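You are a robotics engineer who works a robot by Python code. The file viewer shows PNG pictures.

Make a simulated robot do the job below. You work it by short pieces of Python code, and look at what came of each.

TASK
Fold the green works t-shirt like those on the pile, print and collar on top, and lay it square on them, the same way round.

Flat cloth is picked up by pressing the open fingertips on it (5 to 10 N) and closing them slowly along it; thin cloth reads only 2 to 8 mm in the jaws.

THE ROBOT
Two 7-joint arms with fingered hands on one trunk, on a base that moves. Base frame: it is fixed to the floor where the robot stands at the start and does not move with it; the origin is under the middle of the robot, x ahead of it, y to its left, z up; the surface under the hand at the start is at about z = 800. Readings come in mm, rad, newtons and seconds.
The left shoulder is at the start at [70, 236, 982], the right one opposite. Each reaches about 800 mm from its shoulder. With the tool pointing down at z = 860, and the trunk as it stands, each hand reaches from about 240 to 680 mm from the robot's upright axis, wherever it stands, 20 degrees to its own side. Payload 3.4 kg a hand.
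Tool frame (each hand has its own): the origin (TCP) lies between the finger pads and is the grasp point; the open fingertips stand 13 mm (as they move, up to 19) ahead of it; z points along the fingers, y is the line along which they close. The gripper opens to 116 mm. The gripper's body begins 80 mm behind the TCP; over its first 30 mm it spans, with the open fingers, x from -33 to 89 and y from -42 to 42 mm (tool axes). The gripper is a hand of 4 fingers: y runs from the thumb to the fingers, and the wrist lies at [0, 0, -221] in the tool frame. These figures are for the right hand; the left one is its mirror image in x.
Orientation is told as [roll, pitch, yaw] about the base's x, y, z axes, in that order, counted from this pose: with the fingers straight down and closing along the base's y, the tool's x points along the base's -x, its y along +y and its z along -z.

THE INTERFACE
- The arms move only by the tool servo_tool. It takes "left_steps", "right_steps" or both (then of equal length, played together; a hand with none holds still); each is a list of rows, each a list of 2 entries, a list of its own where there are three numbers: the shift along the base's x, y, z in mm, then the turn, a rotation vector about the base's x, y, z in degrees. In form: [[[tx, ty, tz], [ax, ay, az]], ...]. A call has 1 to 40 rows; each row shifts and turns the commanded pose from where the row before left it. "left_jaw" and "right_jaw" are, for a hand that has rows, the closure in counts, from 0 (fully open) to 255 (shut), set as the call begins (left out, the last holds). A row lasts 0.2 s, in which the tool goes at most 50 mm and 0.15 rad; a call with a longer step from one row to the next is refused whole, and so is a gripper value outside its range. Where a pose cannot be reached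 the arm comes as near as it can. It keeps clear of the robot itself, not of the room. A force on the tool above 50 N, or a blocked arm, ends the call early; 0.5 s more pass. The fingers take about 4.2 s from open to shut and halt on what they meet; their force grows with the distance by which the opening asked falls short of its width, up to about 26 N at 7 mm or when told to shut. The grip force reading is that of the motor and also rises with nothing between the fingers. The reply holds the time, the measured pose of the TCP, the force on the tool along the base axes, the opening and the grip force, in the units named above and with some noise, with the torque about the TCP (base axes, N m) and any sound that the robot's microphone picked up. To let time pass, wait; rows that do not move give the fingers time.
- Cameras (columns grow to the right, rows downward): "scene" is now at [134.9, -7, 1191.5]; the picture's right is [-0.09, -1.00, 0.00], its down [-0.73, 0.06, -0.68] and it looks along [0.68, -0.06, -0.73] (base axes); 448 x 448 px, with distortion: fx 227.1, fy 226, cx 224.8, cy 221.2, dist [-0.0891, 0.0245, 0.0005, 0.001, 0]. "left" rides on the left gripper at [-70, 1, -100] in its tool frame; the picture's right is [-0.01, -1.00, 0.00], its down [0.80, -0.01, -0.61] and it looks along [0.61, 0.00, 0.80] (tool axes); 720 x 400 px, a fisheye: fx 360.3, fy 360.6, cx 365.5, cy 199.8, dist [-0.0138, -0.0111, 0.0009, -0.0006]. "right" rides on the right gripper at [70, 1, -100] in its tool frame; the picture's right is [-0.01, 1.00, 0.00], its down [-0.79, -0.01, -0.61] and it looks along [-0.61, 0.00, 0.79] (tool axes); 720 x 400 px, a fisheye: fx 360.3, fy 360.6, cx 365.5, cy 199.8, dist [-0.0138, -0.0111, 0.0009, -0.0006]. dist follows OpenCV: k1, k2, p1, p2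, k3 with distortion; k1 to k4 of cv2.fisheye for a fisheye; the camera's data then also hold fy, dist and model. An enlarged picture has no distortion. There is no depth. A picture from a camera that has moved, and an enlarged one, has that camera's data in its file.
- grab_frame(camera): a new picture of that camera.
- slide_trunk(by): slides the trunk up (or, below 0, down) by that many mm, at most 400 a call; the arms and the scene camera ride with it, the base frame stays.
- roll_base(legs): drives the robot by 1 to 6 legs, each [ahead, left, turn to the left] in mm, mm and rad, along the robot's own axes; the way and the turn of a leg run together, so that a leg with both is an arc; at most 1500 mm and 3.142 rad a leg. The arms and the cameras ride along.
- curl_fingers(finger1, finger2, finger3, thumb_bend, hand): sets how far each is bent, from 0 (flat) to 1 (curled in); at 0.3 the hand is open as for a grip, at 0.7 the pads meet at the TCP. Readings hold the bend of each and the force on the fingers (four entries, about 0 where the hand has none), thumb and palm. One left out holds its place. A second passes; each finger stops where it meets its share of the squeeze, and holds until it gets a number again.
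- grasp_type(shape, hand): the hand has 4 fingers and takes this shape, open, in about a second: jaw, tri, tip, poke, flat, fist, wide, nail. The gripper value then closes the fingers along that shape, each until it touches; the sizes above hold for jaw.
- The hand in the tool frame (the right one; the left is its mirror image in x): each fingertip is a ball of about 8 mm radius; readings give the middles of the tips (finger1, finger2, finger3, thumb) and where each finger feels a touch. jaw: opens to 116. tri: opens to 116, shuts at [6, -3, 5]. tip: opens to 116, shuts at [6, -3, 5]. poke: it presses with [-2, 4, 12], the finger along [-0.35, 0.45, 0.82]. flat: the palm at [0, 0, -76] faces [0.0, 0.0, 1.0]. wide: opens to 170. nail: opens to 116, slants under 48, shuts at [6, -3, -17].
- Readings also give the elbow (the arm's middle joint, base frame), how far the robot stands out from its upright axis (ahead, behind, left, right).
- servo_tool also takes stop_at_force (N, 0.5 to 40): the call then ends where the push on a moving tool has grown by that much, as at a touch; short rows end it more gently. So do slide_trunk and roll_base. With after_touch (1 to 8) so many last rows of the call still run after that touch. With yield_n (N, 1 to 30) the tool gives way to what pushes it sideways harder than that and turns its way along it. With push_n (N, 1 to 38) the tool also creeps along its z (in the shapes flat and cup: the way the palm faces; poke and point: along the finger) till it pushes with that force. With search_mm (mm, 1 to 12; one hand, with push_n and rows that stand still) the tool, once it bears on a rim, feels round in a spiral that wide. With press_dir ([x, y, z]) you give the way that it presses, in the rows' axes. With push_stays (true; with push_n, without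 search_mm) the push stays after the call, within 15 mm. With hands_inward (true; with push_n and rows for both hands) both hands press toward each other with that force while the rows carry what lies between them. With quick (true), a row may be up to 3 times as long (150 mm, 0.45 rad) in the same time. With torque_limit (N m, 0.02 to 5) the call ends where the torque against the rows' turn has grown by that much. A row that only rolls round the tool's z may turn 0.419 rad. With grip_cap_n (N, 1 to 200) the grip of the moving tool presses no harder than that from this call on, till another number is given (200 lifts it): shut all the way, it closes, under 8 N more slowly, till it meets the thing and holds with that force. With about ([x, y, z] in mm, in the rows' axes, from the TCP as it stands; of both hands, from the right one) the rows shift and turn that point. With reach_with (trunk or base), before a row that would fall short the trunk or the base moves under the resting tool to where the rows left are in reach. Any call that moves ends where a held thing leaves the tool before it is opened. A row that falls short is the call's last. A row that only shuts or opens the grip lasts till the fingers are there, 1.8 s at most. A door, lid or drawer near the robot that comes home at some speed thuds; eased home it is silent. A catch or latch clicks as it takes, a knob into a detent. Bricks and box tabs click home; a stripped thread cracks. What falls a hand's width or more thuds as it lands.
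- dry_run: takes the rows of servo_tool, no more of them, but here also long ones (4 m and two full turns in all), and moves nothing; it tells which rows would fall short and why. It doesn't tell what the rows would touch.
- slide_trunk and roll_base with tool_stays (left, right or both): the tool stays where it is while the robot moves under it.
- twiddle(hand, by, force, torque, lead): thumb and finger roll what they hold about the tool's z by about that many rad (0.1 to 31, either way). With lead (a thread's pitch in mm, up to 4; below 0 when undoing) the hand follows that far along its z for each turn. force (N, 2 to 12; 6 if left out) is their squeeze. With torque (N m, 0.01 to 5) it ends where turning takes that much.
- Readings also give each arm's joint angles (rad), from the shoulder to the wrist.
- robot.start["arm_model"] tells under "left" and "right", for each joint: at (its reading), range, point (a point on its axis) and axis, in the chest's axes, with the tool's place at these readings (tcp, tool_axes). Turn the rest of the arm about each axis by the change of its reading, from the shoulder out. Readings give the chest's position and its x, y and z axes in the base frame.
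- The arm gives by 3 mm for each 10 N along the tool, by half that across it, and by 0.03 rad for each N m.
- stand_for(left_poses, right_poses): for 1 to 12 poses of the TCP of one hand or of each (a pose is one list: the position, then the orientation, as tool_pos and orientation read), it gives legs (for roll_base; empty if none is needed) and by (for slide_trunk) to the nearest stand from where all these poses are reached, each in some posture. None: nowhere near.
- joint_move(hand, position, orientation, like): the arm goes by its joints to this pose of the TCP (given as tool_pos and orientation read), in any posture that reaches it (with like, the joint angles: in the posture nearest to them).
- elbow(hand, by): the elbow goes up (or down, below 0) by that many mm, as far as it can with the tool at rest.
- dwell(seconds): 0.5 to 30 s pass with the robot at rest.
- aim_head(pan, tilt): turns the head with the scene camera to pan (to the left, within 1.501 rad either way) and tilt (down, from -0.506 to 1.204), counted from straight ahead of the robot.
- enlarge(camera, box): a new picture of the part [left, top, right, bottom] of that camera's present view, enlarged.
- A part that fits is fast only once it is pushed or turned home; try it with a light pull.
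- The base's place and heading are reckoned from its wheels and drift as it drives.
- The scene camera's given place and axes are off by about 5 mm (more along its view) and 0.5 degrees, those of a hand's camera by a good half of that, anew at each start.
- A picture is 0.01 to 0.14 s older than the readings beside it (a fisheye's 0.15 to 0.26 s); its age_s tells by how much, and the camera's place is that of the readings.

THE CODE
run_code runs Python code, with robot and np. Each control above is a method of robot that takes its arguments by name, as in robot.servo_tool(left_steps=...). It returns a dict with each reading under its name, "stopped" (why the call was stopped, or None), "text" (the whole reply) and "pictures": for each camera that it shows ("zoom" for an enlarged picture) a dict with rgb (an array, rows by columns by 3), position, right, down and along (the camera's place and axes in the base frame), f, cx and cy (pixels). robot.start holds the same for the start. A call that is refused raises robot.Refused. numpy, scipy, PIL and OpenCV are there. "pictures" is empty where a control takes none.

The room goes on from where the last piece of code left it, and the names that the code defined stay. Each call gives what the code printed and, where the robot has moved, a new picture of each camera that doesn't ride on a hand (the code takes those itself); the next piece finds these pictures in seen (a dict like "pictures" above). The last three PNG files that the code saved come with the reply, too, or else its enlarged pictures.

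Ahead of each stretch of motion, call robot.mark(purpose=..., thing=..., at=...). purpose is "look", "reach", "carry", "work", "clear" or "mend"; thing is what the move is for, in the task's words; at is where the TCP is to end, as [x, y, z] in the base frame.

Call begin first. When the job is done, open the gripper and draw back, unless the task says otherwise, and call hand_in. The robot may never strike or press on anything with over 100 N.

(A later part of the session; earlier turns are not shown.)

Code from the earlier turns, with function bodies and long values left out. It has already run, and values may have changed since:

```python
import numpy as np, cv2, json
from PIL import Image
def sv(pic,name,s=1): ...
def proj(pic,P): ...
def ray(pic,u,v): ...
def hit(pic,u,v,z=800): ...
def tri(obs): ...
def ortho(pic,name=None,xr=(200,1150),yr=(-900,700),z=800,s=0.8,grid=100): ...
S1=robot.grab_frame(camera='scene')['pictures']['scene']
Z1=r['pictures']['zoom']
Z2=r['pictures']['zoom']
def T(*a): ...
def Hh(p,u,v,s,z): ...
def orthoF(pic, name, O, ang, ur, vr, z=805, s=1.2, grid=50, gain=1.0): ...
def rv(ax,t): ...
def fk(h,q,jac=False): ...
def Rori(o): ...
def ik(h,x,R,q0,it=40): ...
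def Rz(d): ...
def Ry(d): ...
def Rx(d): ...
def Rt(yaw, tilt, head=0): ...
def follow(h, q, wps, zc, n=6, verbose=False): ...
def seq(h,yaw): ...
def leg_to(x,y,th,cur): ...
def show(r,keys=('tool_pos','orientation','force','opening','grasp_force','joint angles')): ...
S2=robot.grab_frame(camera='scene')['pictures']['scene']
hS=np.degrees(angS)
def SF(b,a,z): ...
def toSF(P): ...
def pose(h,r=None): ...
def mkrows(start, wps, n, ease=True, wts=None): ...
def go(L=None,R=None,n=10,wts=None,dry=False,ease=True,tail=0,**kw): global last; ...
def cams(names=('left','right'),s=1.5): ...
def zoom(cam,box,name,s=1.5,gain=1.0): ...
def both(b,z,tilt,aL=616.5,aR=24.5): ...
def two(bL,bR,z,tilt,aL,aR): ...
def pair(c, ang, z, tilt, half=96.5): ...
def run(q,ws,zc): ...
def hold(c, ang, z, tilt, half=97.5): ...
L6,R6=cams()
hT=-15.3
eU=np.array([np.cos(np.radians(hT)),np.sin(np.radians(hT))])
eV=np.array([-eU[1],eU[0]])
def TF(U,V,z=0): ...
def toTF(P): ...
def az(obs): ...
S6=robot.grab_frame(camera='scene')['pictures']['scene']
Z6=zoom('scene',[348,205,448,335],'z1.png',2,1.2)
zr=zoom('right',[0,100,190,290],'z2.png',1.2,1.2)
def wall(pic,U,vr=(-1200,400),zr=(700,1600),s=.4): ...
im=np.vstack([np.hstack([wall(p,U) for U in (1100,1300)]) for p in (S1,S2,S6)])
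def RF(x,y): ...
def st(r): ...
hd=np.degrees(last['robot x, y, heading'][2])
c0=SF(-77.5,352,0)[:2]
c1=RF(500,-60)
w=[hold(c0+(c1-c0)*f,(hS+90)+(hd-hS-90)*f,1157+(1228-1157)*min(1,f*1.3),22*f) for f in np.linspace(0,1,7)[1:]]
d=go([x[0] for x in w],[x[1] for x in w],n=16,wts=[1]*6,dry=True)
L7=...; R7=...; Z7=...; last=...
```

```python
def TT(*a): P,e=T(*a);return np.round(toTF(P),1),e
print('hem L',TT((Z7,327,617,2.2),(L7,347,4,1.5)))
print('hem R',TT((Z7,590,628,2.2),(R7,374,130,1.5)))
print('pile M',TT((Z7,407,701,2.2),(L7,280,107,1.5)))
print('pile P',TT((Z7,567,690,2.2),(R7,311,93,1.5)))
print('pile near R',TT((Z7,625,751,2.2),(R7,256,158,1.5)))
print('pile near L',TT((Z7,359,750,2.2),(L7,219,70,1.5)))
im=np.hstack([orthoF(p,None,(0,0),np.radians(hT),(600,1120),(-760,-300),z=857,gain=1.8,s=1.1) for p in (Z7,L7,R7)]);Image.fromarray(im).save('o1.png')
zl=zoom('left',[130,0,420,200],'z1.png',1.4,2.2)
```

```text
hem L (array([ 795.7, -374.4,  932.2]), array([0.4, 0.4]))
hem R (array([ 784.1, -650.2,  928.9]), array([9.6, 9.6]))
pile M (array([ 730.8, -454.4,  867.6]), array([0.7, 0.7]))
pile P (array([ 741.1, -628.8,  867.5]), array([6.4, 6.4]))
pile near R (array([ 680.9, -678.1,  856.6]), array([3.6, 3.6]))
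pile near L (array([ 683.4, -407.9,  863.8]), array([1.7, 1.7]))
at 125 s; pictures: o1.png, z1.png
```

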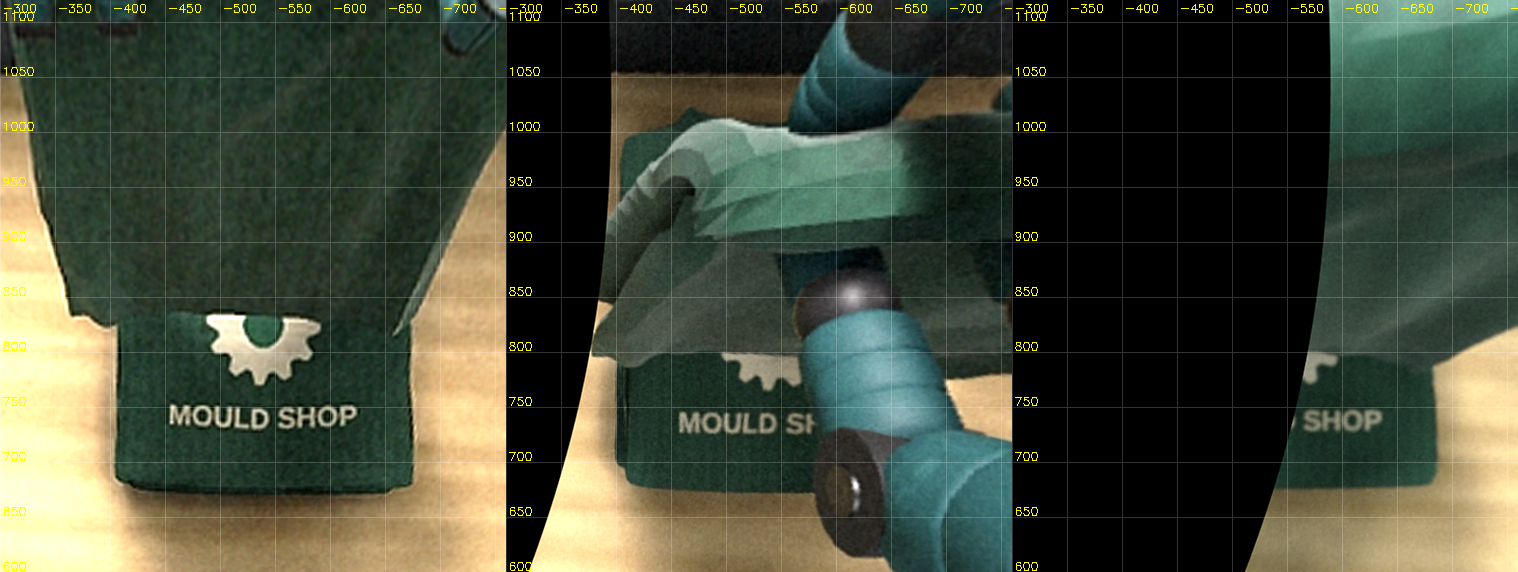

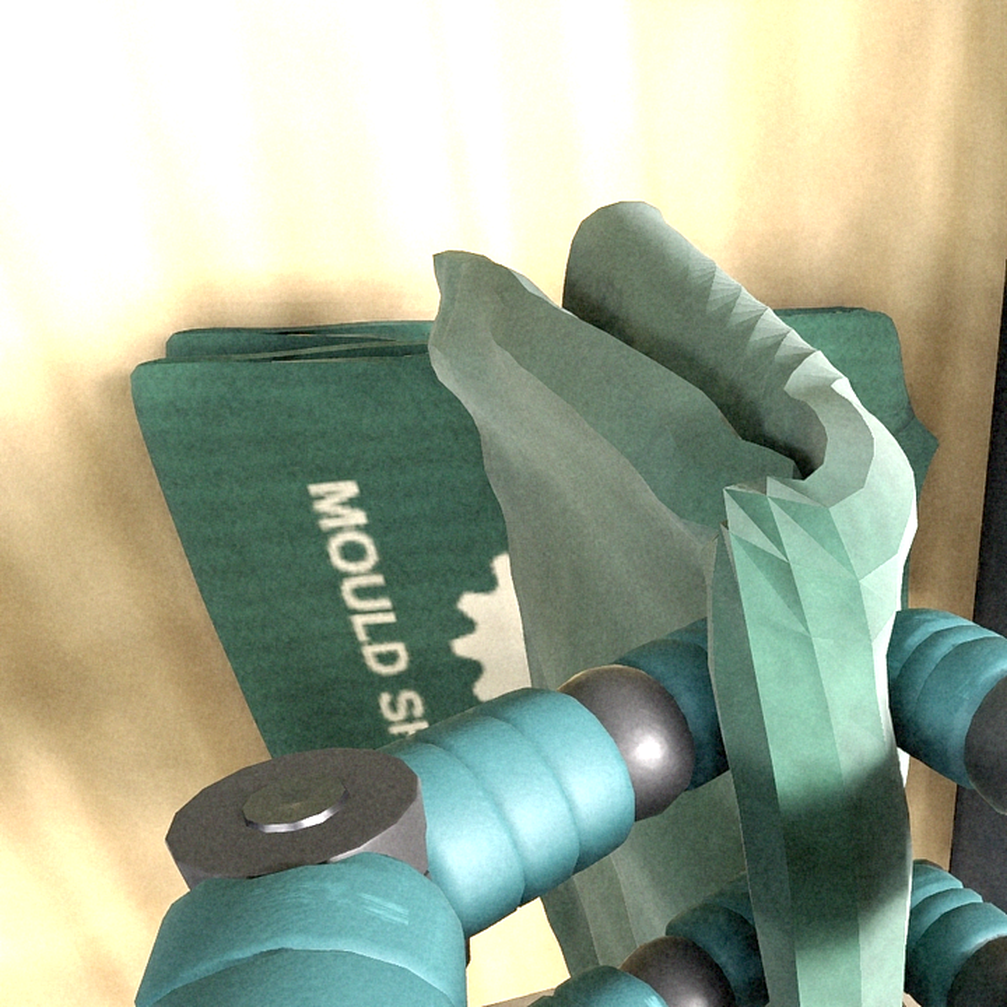

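```python
VC=-542
def lay(U,z,tilt): return hold(TF(U,VC),hT,z,tilt)
def toRob(w):
    bx,by,th=last['robot x, y, heading'];Rb=Rz(-np.degrees(th))
    return tuple((Rb@(p-[bx,by,0]),Rb@R) for p,R in w)
q={h:last[h+'_joint angles'] for h in ('left','right')}
q=run(q,[toRob(lay(1035,1228,40))],1419)
q=run(q,[toRob(x) for x in [lay(1035,1153,40),lay(985,1130,40),lay(846,1015,40),lay(708,897,40),lay(690,925,35),lay(690,1000,20)]],1344)
d=go([lay(1035,1228,40)[0]],[lay(1035,1228,40)[1]],n=12,dry=True)
```

```text
left [ 710.33   12.54 1228.96] err 0.1 marg 0.41 [ 1.65  0.01 -1.83  0.85 -1.94  1.01  1.05] [ 341.  211. 1434.]
right [ 699.46 -182.62 1217.72] err 0.0 marg 0.48 [ 1.7   0.56 -1.88  1.31  1.18 -0.88  0.96] [ 313. -358. 1443.]
left [ 710.33   12.54 1153.96] err 0.0 marg 0.41 [ 1.63  0.01 -1.79  0.85 -1.97  1.02  1.04] [ 341.  212. 1356.]
left [ 660.34   11.89 1130.96] err 0.0 marg 0.44 [ 1.65  0.16 -1.83  1.22 -2.09  1.08  1.29] [ 342.  252. 1358.]
left [ 521.35   10.08 1015.96] err 0.0 marg 0.39 [ 1.5   0.26 -2.    1.74 -2.47  1.23  1.83] [ 337.  281. 1314.]
left [383.36   8.3  897.96] err 0.1 marg 0.05 [ 1.2   0.15 -2.21  1.82 -2.81  1.42  2.19] [ 317.  253. 1230.]
left [365.44   8.06 925.86] err 0.1 marg 0.07 [ 1.27  0.19 -2.15  1.95 -2.69  1.44  2.15] [ 324.  263. 1248.]
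left [ 365.62    8.07 1000.51] err 0.0 marg 0.23 [ 1.43  0.32 -1.91  2.06 -2.22  1.4   1.9 ] [ 332.  296. 1298.]
right [ 699.46 -182.62 1142.72] err 0.0 marg 0.70 [ 1.62  0.58 -1.76  1.31  1.11 -0.94  0.92] [ 312. -362. 1352.]
right [ 649.46 -183.27 1119.72] err 0.0 marg 0.82 [ 1.54  0.72 -1.7   1.59  0.94 -1.01  1.08] [ 291. -396. 1335.]
right [ 510.47 -185.07 1004.72] err 0.0 marg 0.46 [ 1.23  0.95 -1.76  2.05  0.42 -1.08  1.48] [ 238. -442. 1278.]
right [ 372.48 -186.86  886.72] err 0.0 marg 0.37 [ 0.75  0.98 -1.84  2.12 -0.18 -1.15  1.78] [ 183. -447. 1211.]
right [ 353.64 -187.11  915.82] err 0.0 marg 0.25 [ 0.69  1.06 -1.7   2.27 -0.03 -1.2   1.63] [ 166. -461. 1220.]
right [ 351.71 -187.13  994.53] err 0.0 marg 0.08 [ 0.87  1.13 -1.47  2.43  0.63 -1.37  1.36] [ 178. -472. 1256.]
every row is in reach
left fingertips at the last pose, as now bent (base frame): [[880.0, -681.0, 1219.0], [871.0, -718.0, 1221.0], [885.0, -722.0, 1233.0], [894.0, -685.0, 1232.0]]
right fingertips at the last pose, as now bent (base frame): [[844.0, -873.0, 1232.0], [833.0, -909.0, 1232.0], [818.0, -905.0, 1222.0], [828.0, -869.0, 1222.0]]
at 128 s; pictures: scene
```

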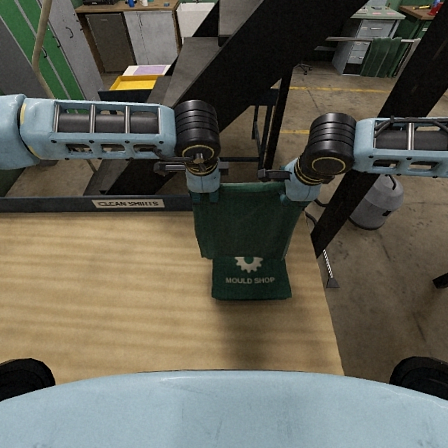

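```python
r=go([lay(1033,1226,40)[0]],[lay(1033,1226,40)[1]],n=14)
L8,R8=cams();Z8=zoom('scene',[160,100,340,310],'z3.png',2.2,1.5)
```

```text
t 134.9 stopped None base [ 325.7 -447.8] -0.69 chestz 1420.2
  left TF [1035.  -443.5 1226.8] ori [-0.698, 0.0, 1.304] F [ 0.6  0.3 -0.1] open 13.4 grip 25.7 q [ 1.67  0.04 -1.85  0.92 -1.94  1.01  1.1 ]
  right TF [1020.9 -638.5 1216. ] ori [0.696, -0.004, -1.838] F [-0.7 -1.5 -1.3] open 4.6 grip 25.7 q [ 1.81  0.55 -2.05  1.36  1.24 -0.82  1.03]
at 137 s; pictures: scene, left.png, right.png, z3.png
```

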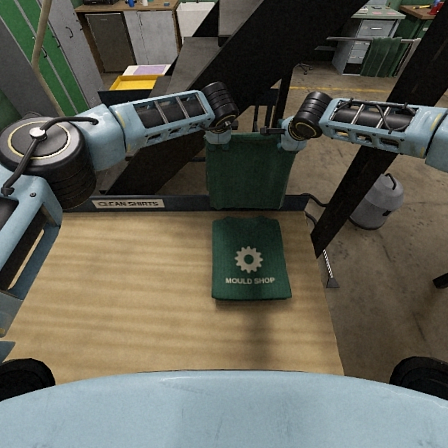

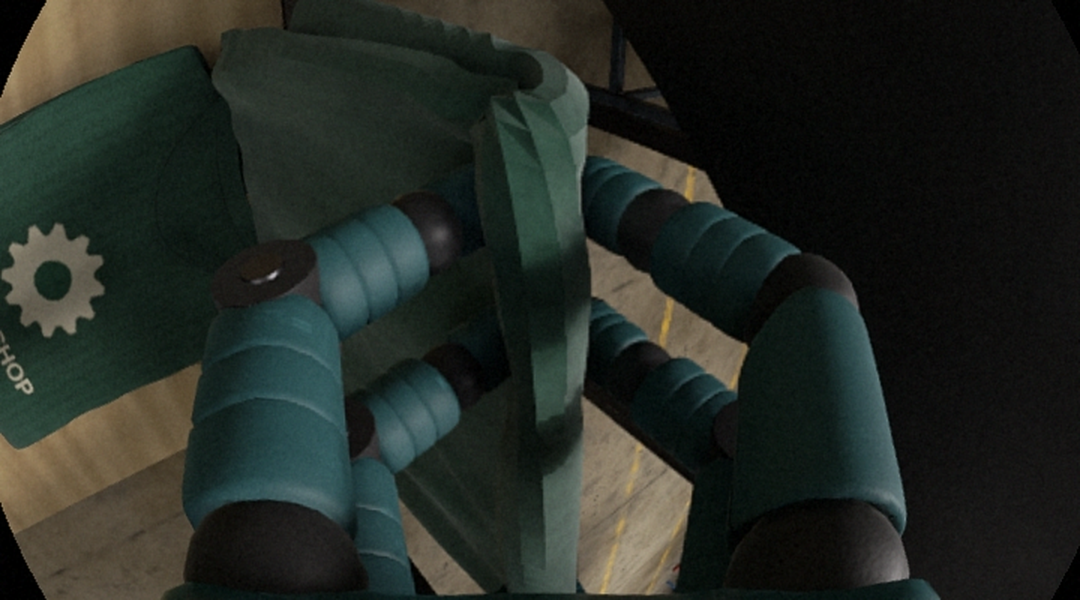

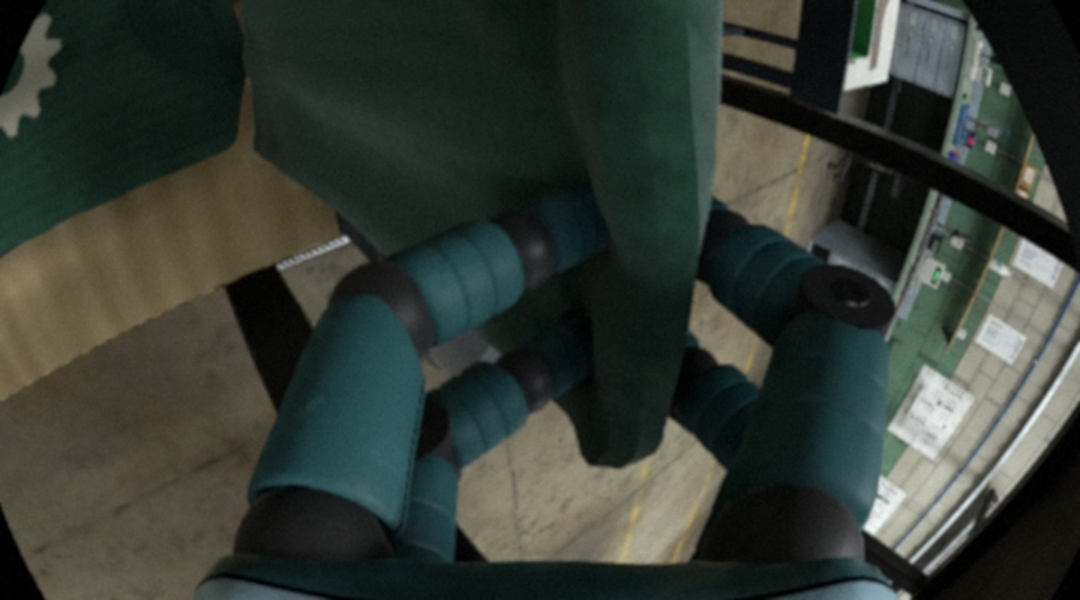

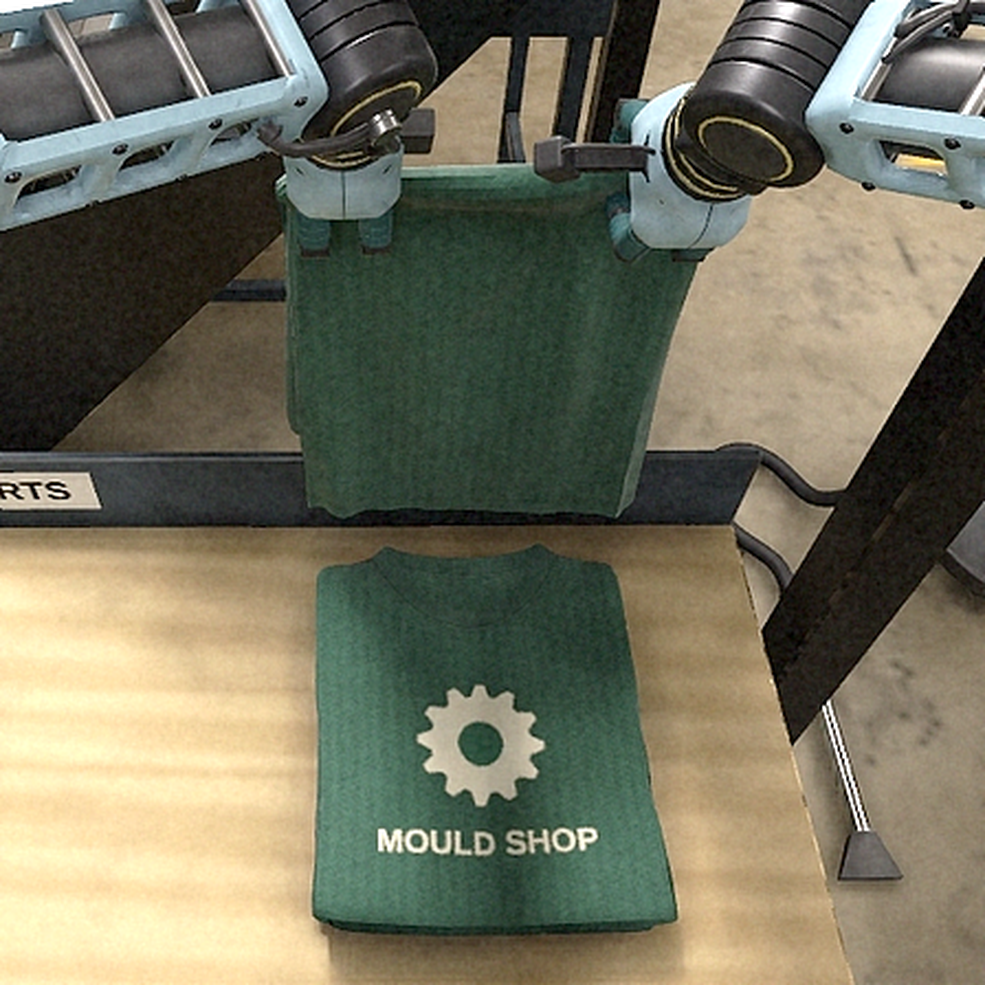

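```python
print('hem L',TT((Z8,308,504,2.2),(L8,222,33,1.5)))
print('hem L2',TT((Z8,340,518,2.2),(L8,212,78,1.5)))
print('hem R',TT((Z8,617,517,2.2),(R8,254,149,1.5)))
print('shoulder L',TT((Z8,290,430,2.2),(L8,290,25,1.5)))
print('pile far L',TT((Z8,320,570,2.2),(L8,196,46,1.5)))
print('pile far R',TT((Z8,612,567,2.2),(R8,235,146,1.5)))
print('pile gear',TT((Z8,481,744,2.2),(L8,52,280,1.5)))
im=np.hstack([orthoF(p,None,(0,0),np.radians(hT),(600,1120),(-760,-300),z=860,gain=1.8,s=1.1) for p in (Z8,L8,R8)]);Image.fromarray(im).save('o1.png')
zl=zoom('left',[100,0,420,160],'z1.png',1.4,2.4)
```

```text
hem L (array([1012. , -400. ,  938.3]), array([1.8, 1.8]))
hem L2 (array([1000.9, -427.8,  932.9]), array([2.1, 2.1]))
hem R (array([1003.7, -670.9,  927.2]), array([5.5, 5.5]))
shoulder L (array([1040.4, -394.3, 1003.4]), array([8.5, 8.5]))
pile far L (array([ 998.5, -408.5,  860. ]), array([3.2, 3.2]))
pile far R (array([ 997.3, -680.2,  861.9]), array([7.6, 7.6]))
pile gear (array([ 821.4, -541.2,  861.9]), array([1.8, 1.8]))
at 140 s; pictures: o1.png, z1.png
```

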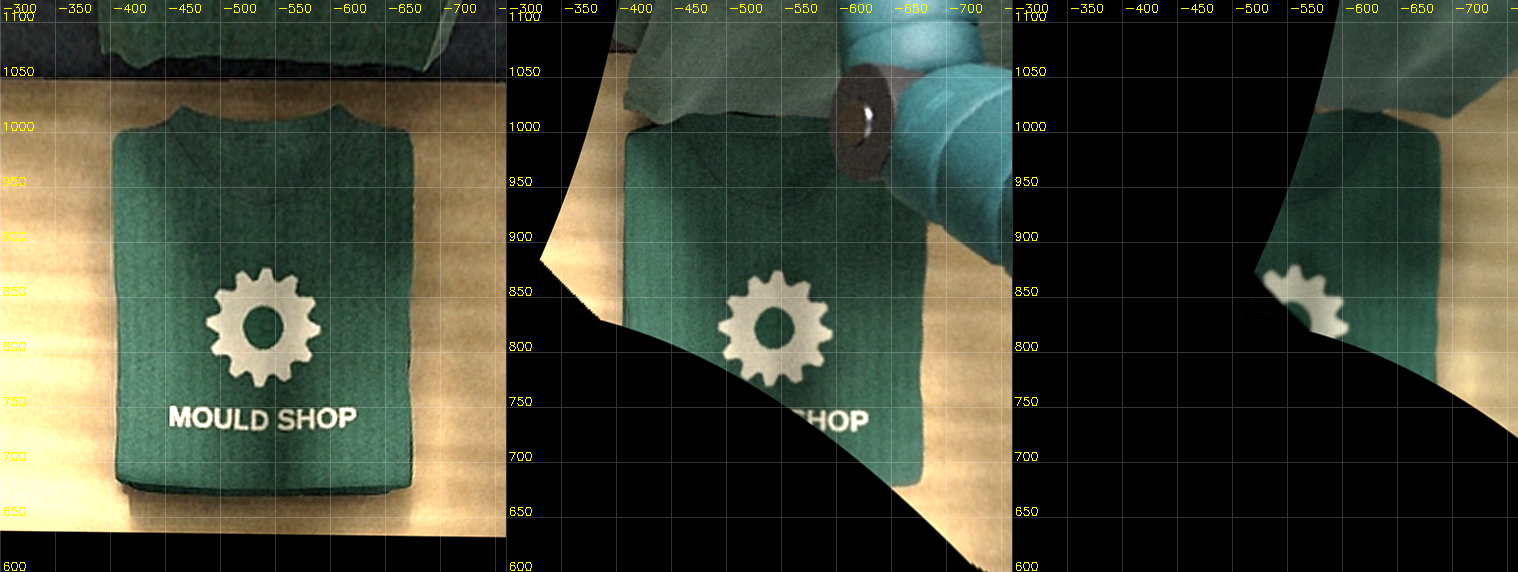

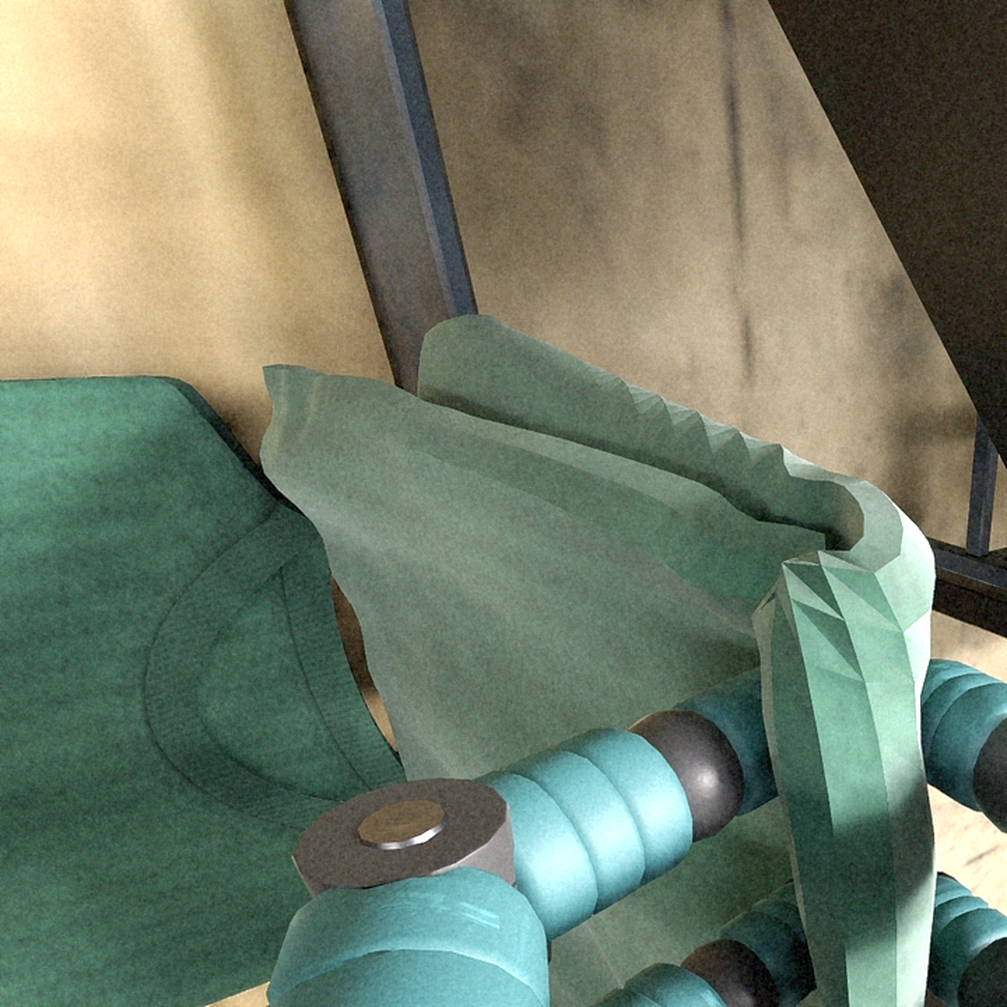

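```python
VC=-544
robot.mark(purpose='carry',thing='green works t-shirt, lay it on the pile',at=list(TF(708,-446,897)))
r=robot.slide_trunk(by=-72);last=r;st(r)
w=[lay(1018,1145,40),lay(965,1128,40),lay(900,1070,40)]
r=go([x[0] for x in w],[x[1] for x in w],n=12)
L8,R8=cams();Z8=zoom('scene',[160,100,340,310],'z3.png',2.2,1.5)
```

```text
t 141.6 stopped None base [ 325.7 -447.8] -0.69 chestz 1346.8
  left TF [1035.3 -444.3 1155.1] ori [-0.698, 0.002, 1.304] F [0.8 0.4 0.3] open 13.4 grip 26.0 q [ 1.68  0.03 -1.86  0.92 -1.93  1.    1.1 ]
  right TF [1021.5 -638.9 1144. ] ori [0.696, -0.004, -1.838] F [-0.4 -1.5 -0.7] open 4.6 grip 25.6 q [ 1.82  0.55 -2.05  1.36  1.25 -0.82  1.03]
t 144.7 stopped None base [ 325.7 -447.8] -0.69 chestz 1347.9
  left TF [ 900.  -445.5 1070.7] ori [-0.7, 0.0, 1.306] F [0.8 0.1 0.4] open 13.4 grip 25.8 q [ 1.67  0.22 -2.01  1.62 -2.26  1.13  1.71]
  right TF [ 886.4 -640.7 1059.8] ori [0.698, 0.003, -1.838] F [ 0.3 -1.5 -0.6] open 4.6 grip 26.5 q [ 1.75  0.82 -2.16  1.96  0.71 -0.92  1.55]
at 146 s; pictures: scene, left.png, right.png, z3.png
```

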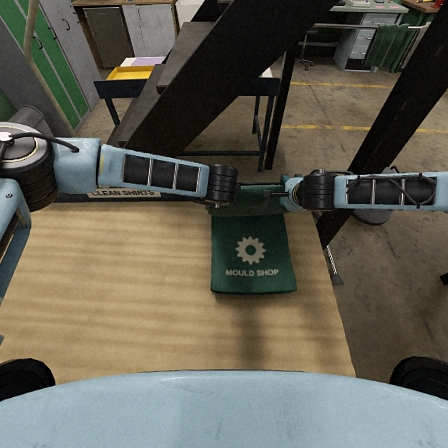

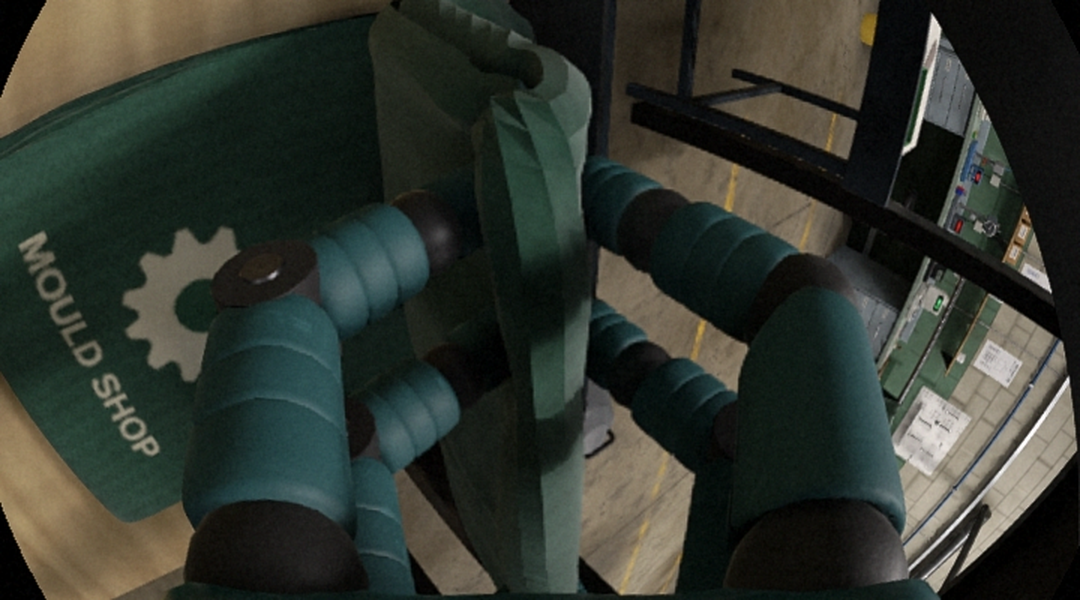

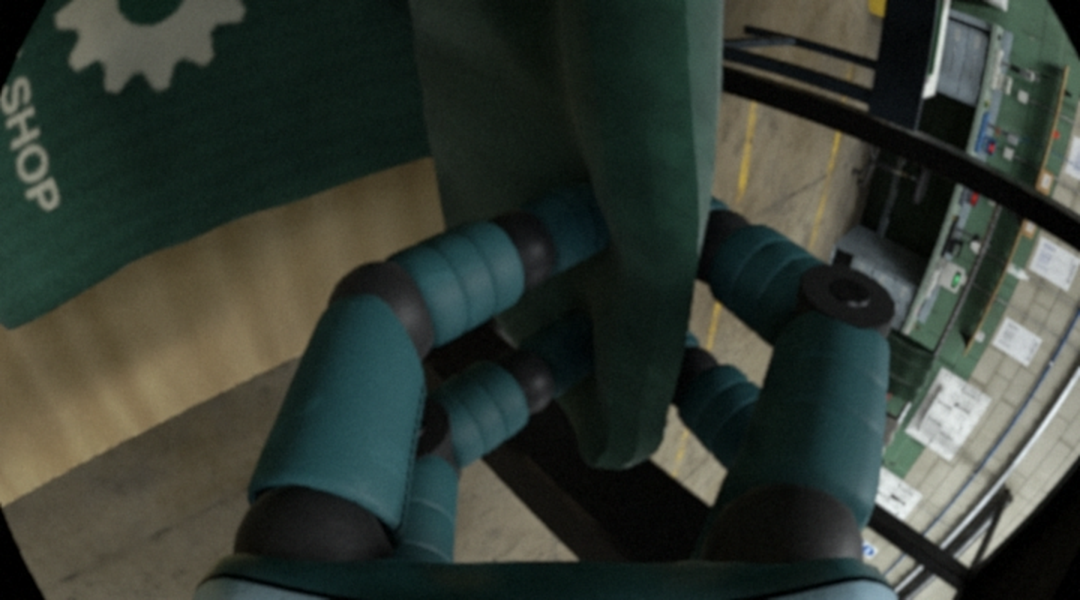

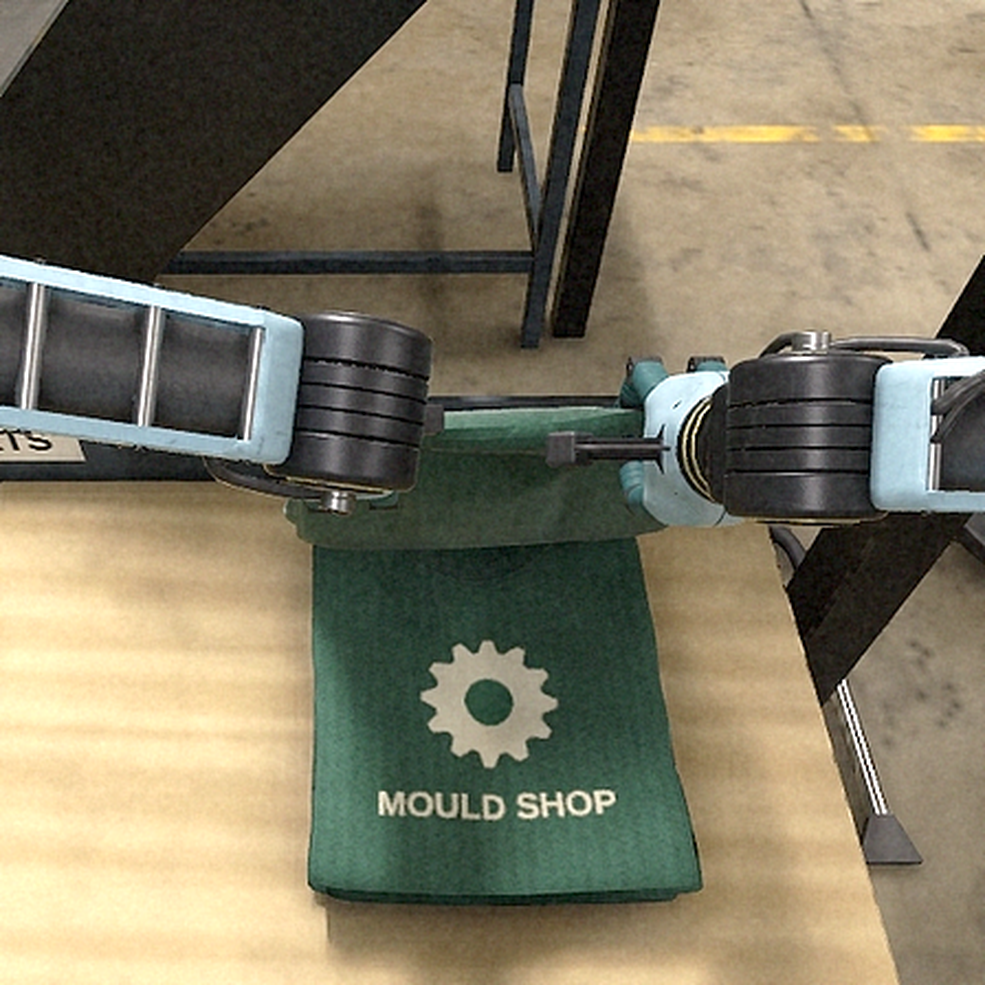

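```python
w=[lay(800,975,40),lay(742,922,40),lay(712,894,40)]
d=go([x[0] for x in w],[x[1] for x in w],n=14,dry=True)
if 'every row is in reach' in d['text']:
    r=go([x[0] for x in w],[x[1] for x in w],n=14)
    L8,R8=cams();Z8=zoom('scene',[170,160,340,330],'z3.png',2.2,1.5)
    im=np.hstack([orthoF(p,None,(0,0),np.radians(hT),(600,1120),(-760,-300),z=880,gain=1.8,s=1.1) for p in (Z8,L8,R8)]);Image.fromarray(im).save('o1.png');sv(L8,'left.png',1.5)
```

```text
every row is in reach
left fingertips at the last pose, as now bent (base frame): [[568.0, -599.0, 887.0], [560.0, -636.0, 888.0], [574.0, -640.0, 899.0], [583.0, -603.0, 899.0]]
right fingertips at the last pose, as now bent (base frame): [[532.0, -791.0, 898.0], [521.0, -828.0, 898.0], [506.0, -823.0, 888.0], [516.0, -788.0, 888.0]]
t 153.2 stopped None base [ 325.7 -447.8] -0.69 chestz 1346.4
  left TF [ 713.3 -446.5  895.2] ori [-0.7, 0.0, 1.299] F [ 1.4 -0.   0.5] open 13.4 grip 25.9 q [ 1.26  0.08 -2.28  1.8  -2.76  1.38  2.27]
  right TF [ 699.6 -641.9  883.7] ori [0.698, 0.003, -1.836] F [ 0.4 -1.4 -0.2] open 4.6 grip 25.5 q [ 1.06  0.9  -2.18  2.1  -0.15 -1.16  1.99]
at 153 s; pictures: scene, z3.png, o1.png, left.png
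```

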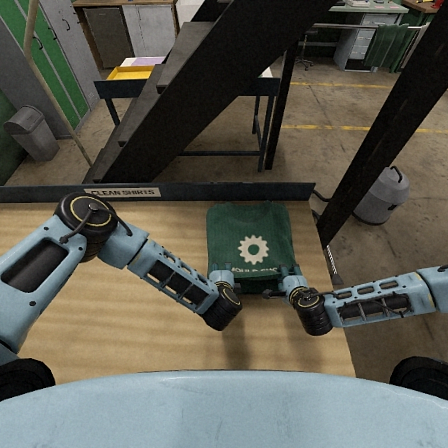

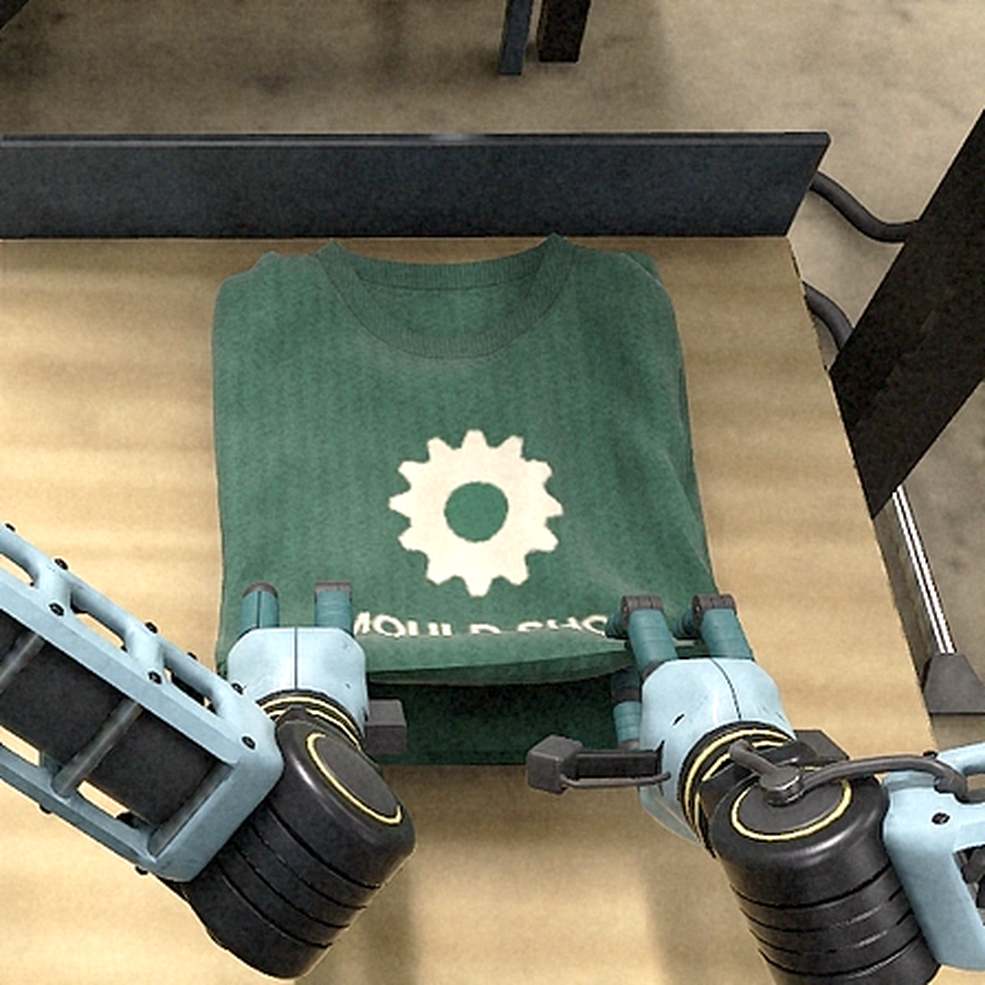

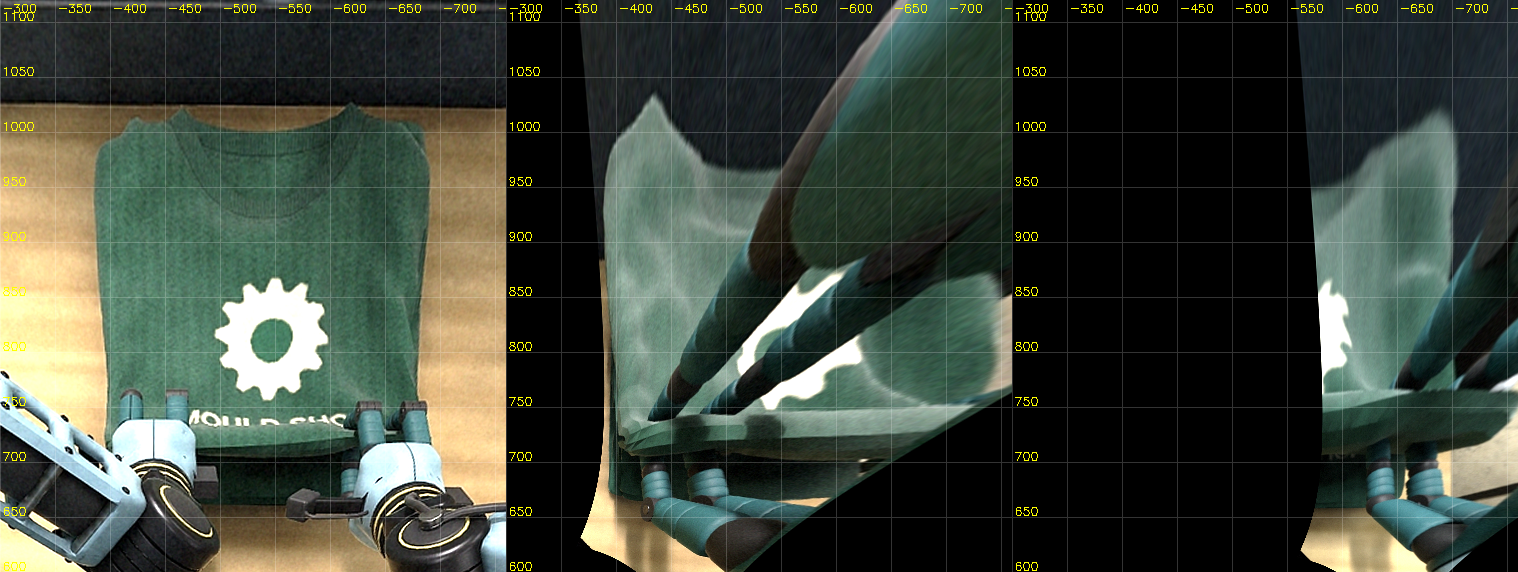

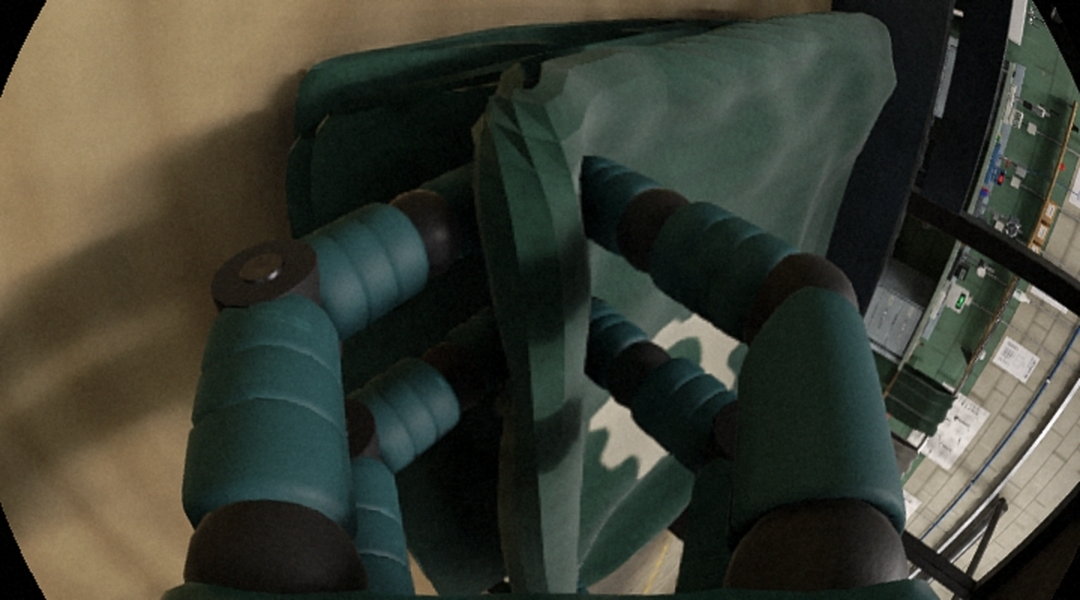

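```python
robot.mark(purpose='clear',thing='green works t-shirt on the pile',at=list(TF(640,-446,990)))
w=[lay(710,894,40),lay(706,897,40),lay(701,903,40)]
r=go([x[0] for x in w],[x[1] for x in w],n=8,wts=[1,1,1],ease=False,left_jaw=140,right_jaw=140)
w=[lay(672,935,36),hold(TF(655,VC),hT,1000,10,half=125)]
d=go([x[0] for x in w],[x[1] for x in w],n=10,dry=True)
if 'every row is in reach' in d['text']:
    r=go([x[0] for x in w],[x[1] for x in w],n=10)
L9,R9=cams();Z9=zoom('scene',[170,160,340,330],'z3.png',2.2,1.5)
```

```text
t 155.5 stopped None base [ 325.7 -447.8] -0.69 chestz 1347.6
  left TF [ 702.  -446.5  903.9] ori [-0.698, 0.0, 1.307] F [0.8 0.5 0.6] open 52.8 grip 0.0 q [ 1.28  0.07 -2.28  1.84 -2.74  1.42  2.3 ]
  right TF [ 688.9 -641.1  892.8] ori [0.698, -0.005, -1.836] F [-0.2 -1.2 -0.5] open 51.0 grip 0.0 q [ 1.01  0.93 -2.14  2.15 -0.17 -1.19  1.95]
every row is in reach
left fingertips at the last pose, as now bent (base frame): [[495.0, -550.0, 989.0], [485.0, -587.0, 989.0], [552.0, -605.0, 1001.0], [561.0, -569.0, 1001.0]]
right fingertips at the last pose, as now bent (base frame): [[477.0, -805.0, 999.0], [467.0, -841.0, 998.0], [404.0, -824.0, 986.0], [414.0, -787.0, 986.0]]
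t 158.2 stopped None base [ 325.7 -447.8] -0.69 chestz 1347.4
  left TF [ 656.1 -418.7 1000.6] ori [-0.174, -0.002, 1.302] F [ 0.  -0.1  0.2] open 52.8 grip 0.1 q [ 1.52  0.39 -1.97  2.15 -2.03  1.3   1.88]
  right TF [ 639.4 -669.1  997.3] ori [0.174, 0.0, -1.838] F [ 0.1 -0.3 -0.3] open 51.9 grip 0.1 q [ 1.39  1.26 -1.96  2.47  0.9  -1.23  1.34]
at 158 s; pictures: scene, left.png, right.png, z3.png
```

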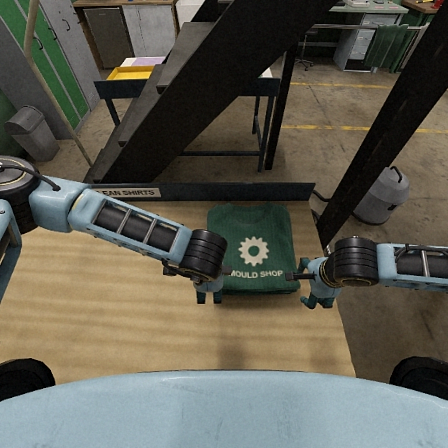

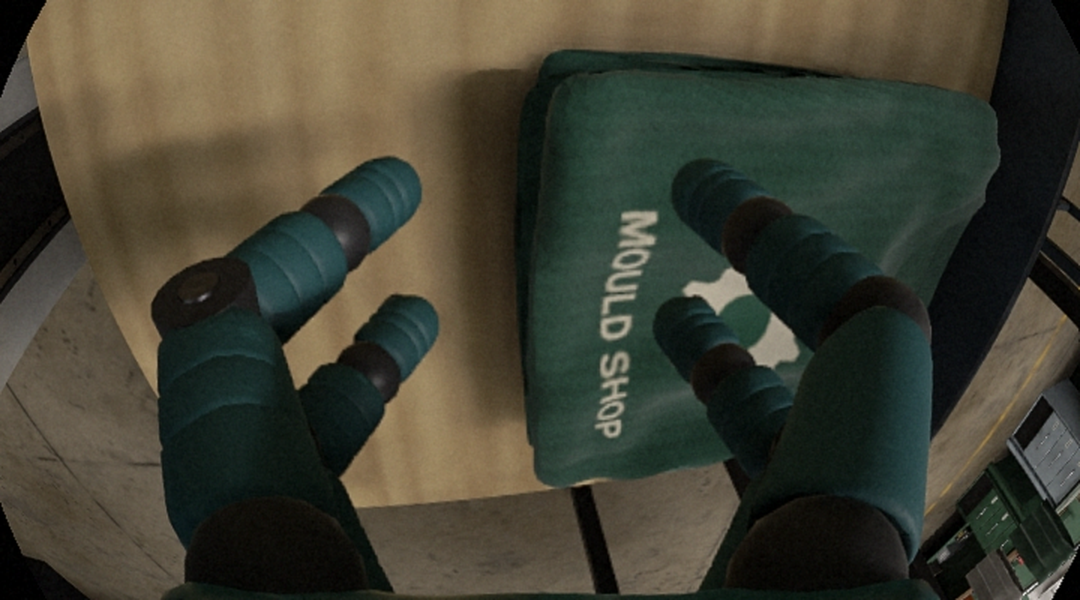

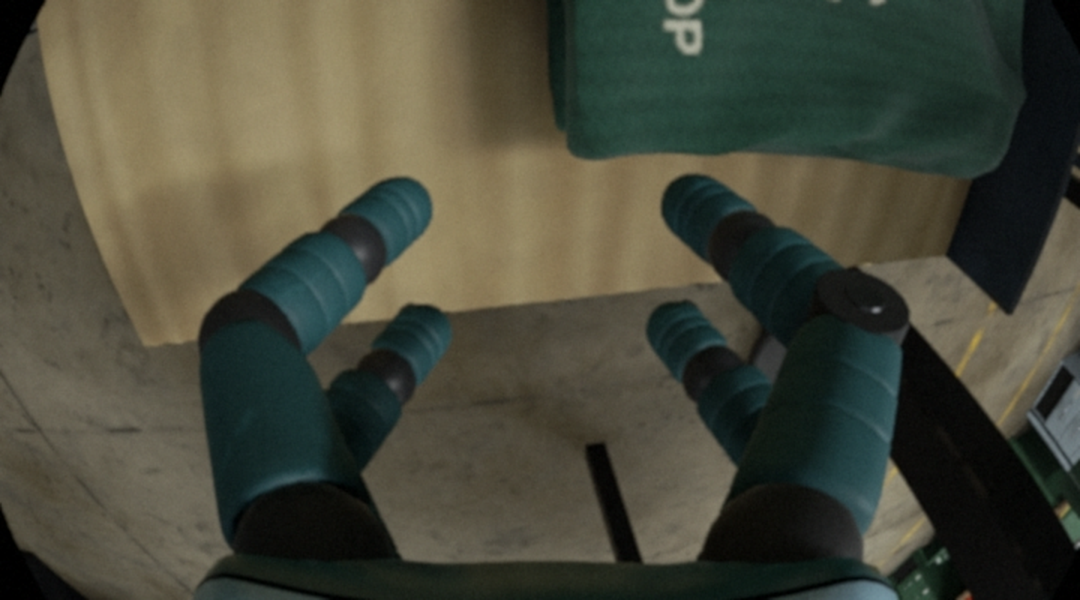

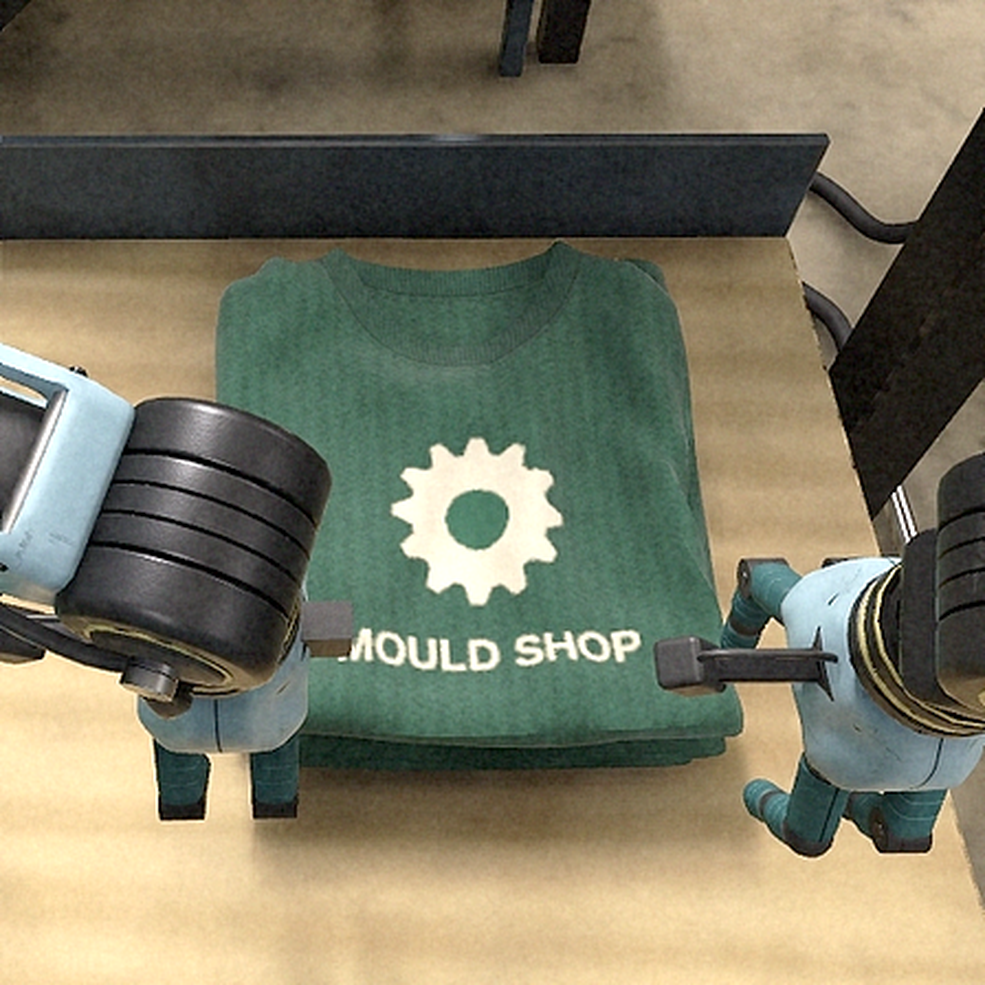

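```python
robot.mark(purpose='clear',thing='green works t-shirt on the pile',at=list(TF(730,-200,1060)))
PL=[(TF(730,-200,1060),Rt(90,0,hT))];PR=[(TF(690,-790,1080),Rt(-90,0,hT))]
d=go(PL,PR,n=14,dry=True)
if 'every row is in reach' in d['text']:
    r=go(PL,PR,n=14,left_jaw=0,right_jaw=0)
L9,R9=cams();Z9=zoom('scene',[170,160,340,330],'z3.png',2.2,1.5)
zl=zoom('left',[280,100,560,340],'z1.png',1.4,1.8)
im=np.hstack([orthoF(Z9,None,(0,0),np.radians(hT),(600,1120),(-760,-300),z=885,gain=1.8,s=1.2),orthoF(robot.grab_frame(camera='left')['pictures']['left'],None,(0,0),np.radians(hT),(600,1120),(-760,-300),z=885,gain=1.8,s=1.2)]);Image.fromarray(im).save('o1.png')
```

```text
every row is in reach
left fingertips at the last pose, as now bent (base frame): [[623.0, -359.0, 1055.0], [613.0, -396.0, 1055.0], [680.0, -414.0, 1055.0], [689.0, -378.0, 1055.0]]
right fingertips at the last pose, as now bent (base frame): [[495.0, -935.0, 1076.0], [485.0, -972.0, 1075.0], [419.0, -954.0, 1075.0], [430.0, -917.0, 1075.0]]
t 162.3 stopped None base [ 325.7 -447.8] -0.69 chestz 1347.5
  left TF [ 730.  -200.8 1059.4] ori [0.005, 0.007, 1.304] F [ 0.4 -0.1 -0.2] open 115.3 grip 0.1 q [ 1.76  1.14 -2.    2.1  -1.63  1.31  0.96]
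  right TF [ 689.8 -790.  1080.3] ori [0.004, -0.002, -1.84] F [0.3 0.3 0.2] open 115.1 grip 0.1 q [ 1.58  1.51 -1.74  2.19  1.48 -1.44  0.68]
at 162 s; pictures: scene, z3.png, z1.png, o1.png
```

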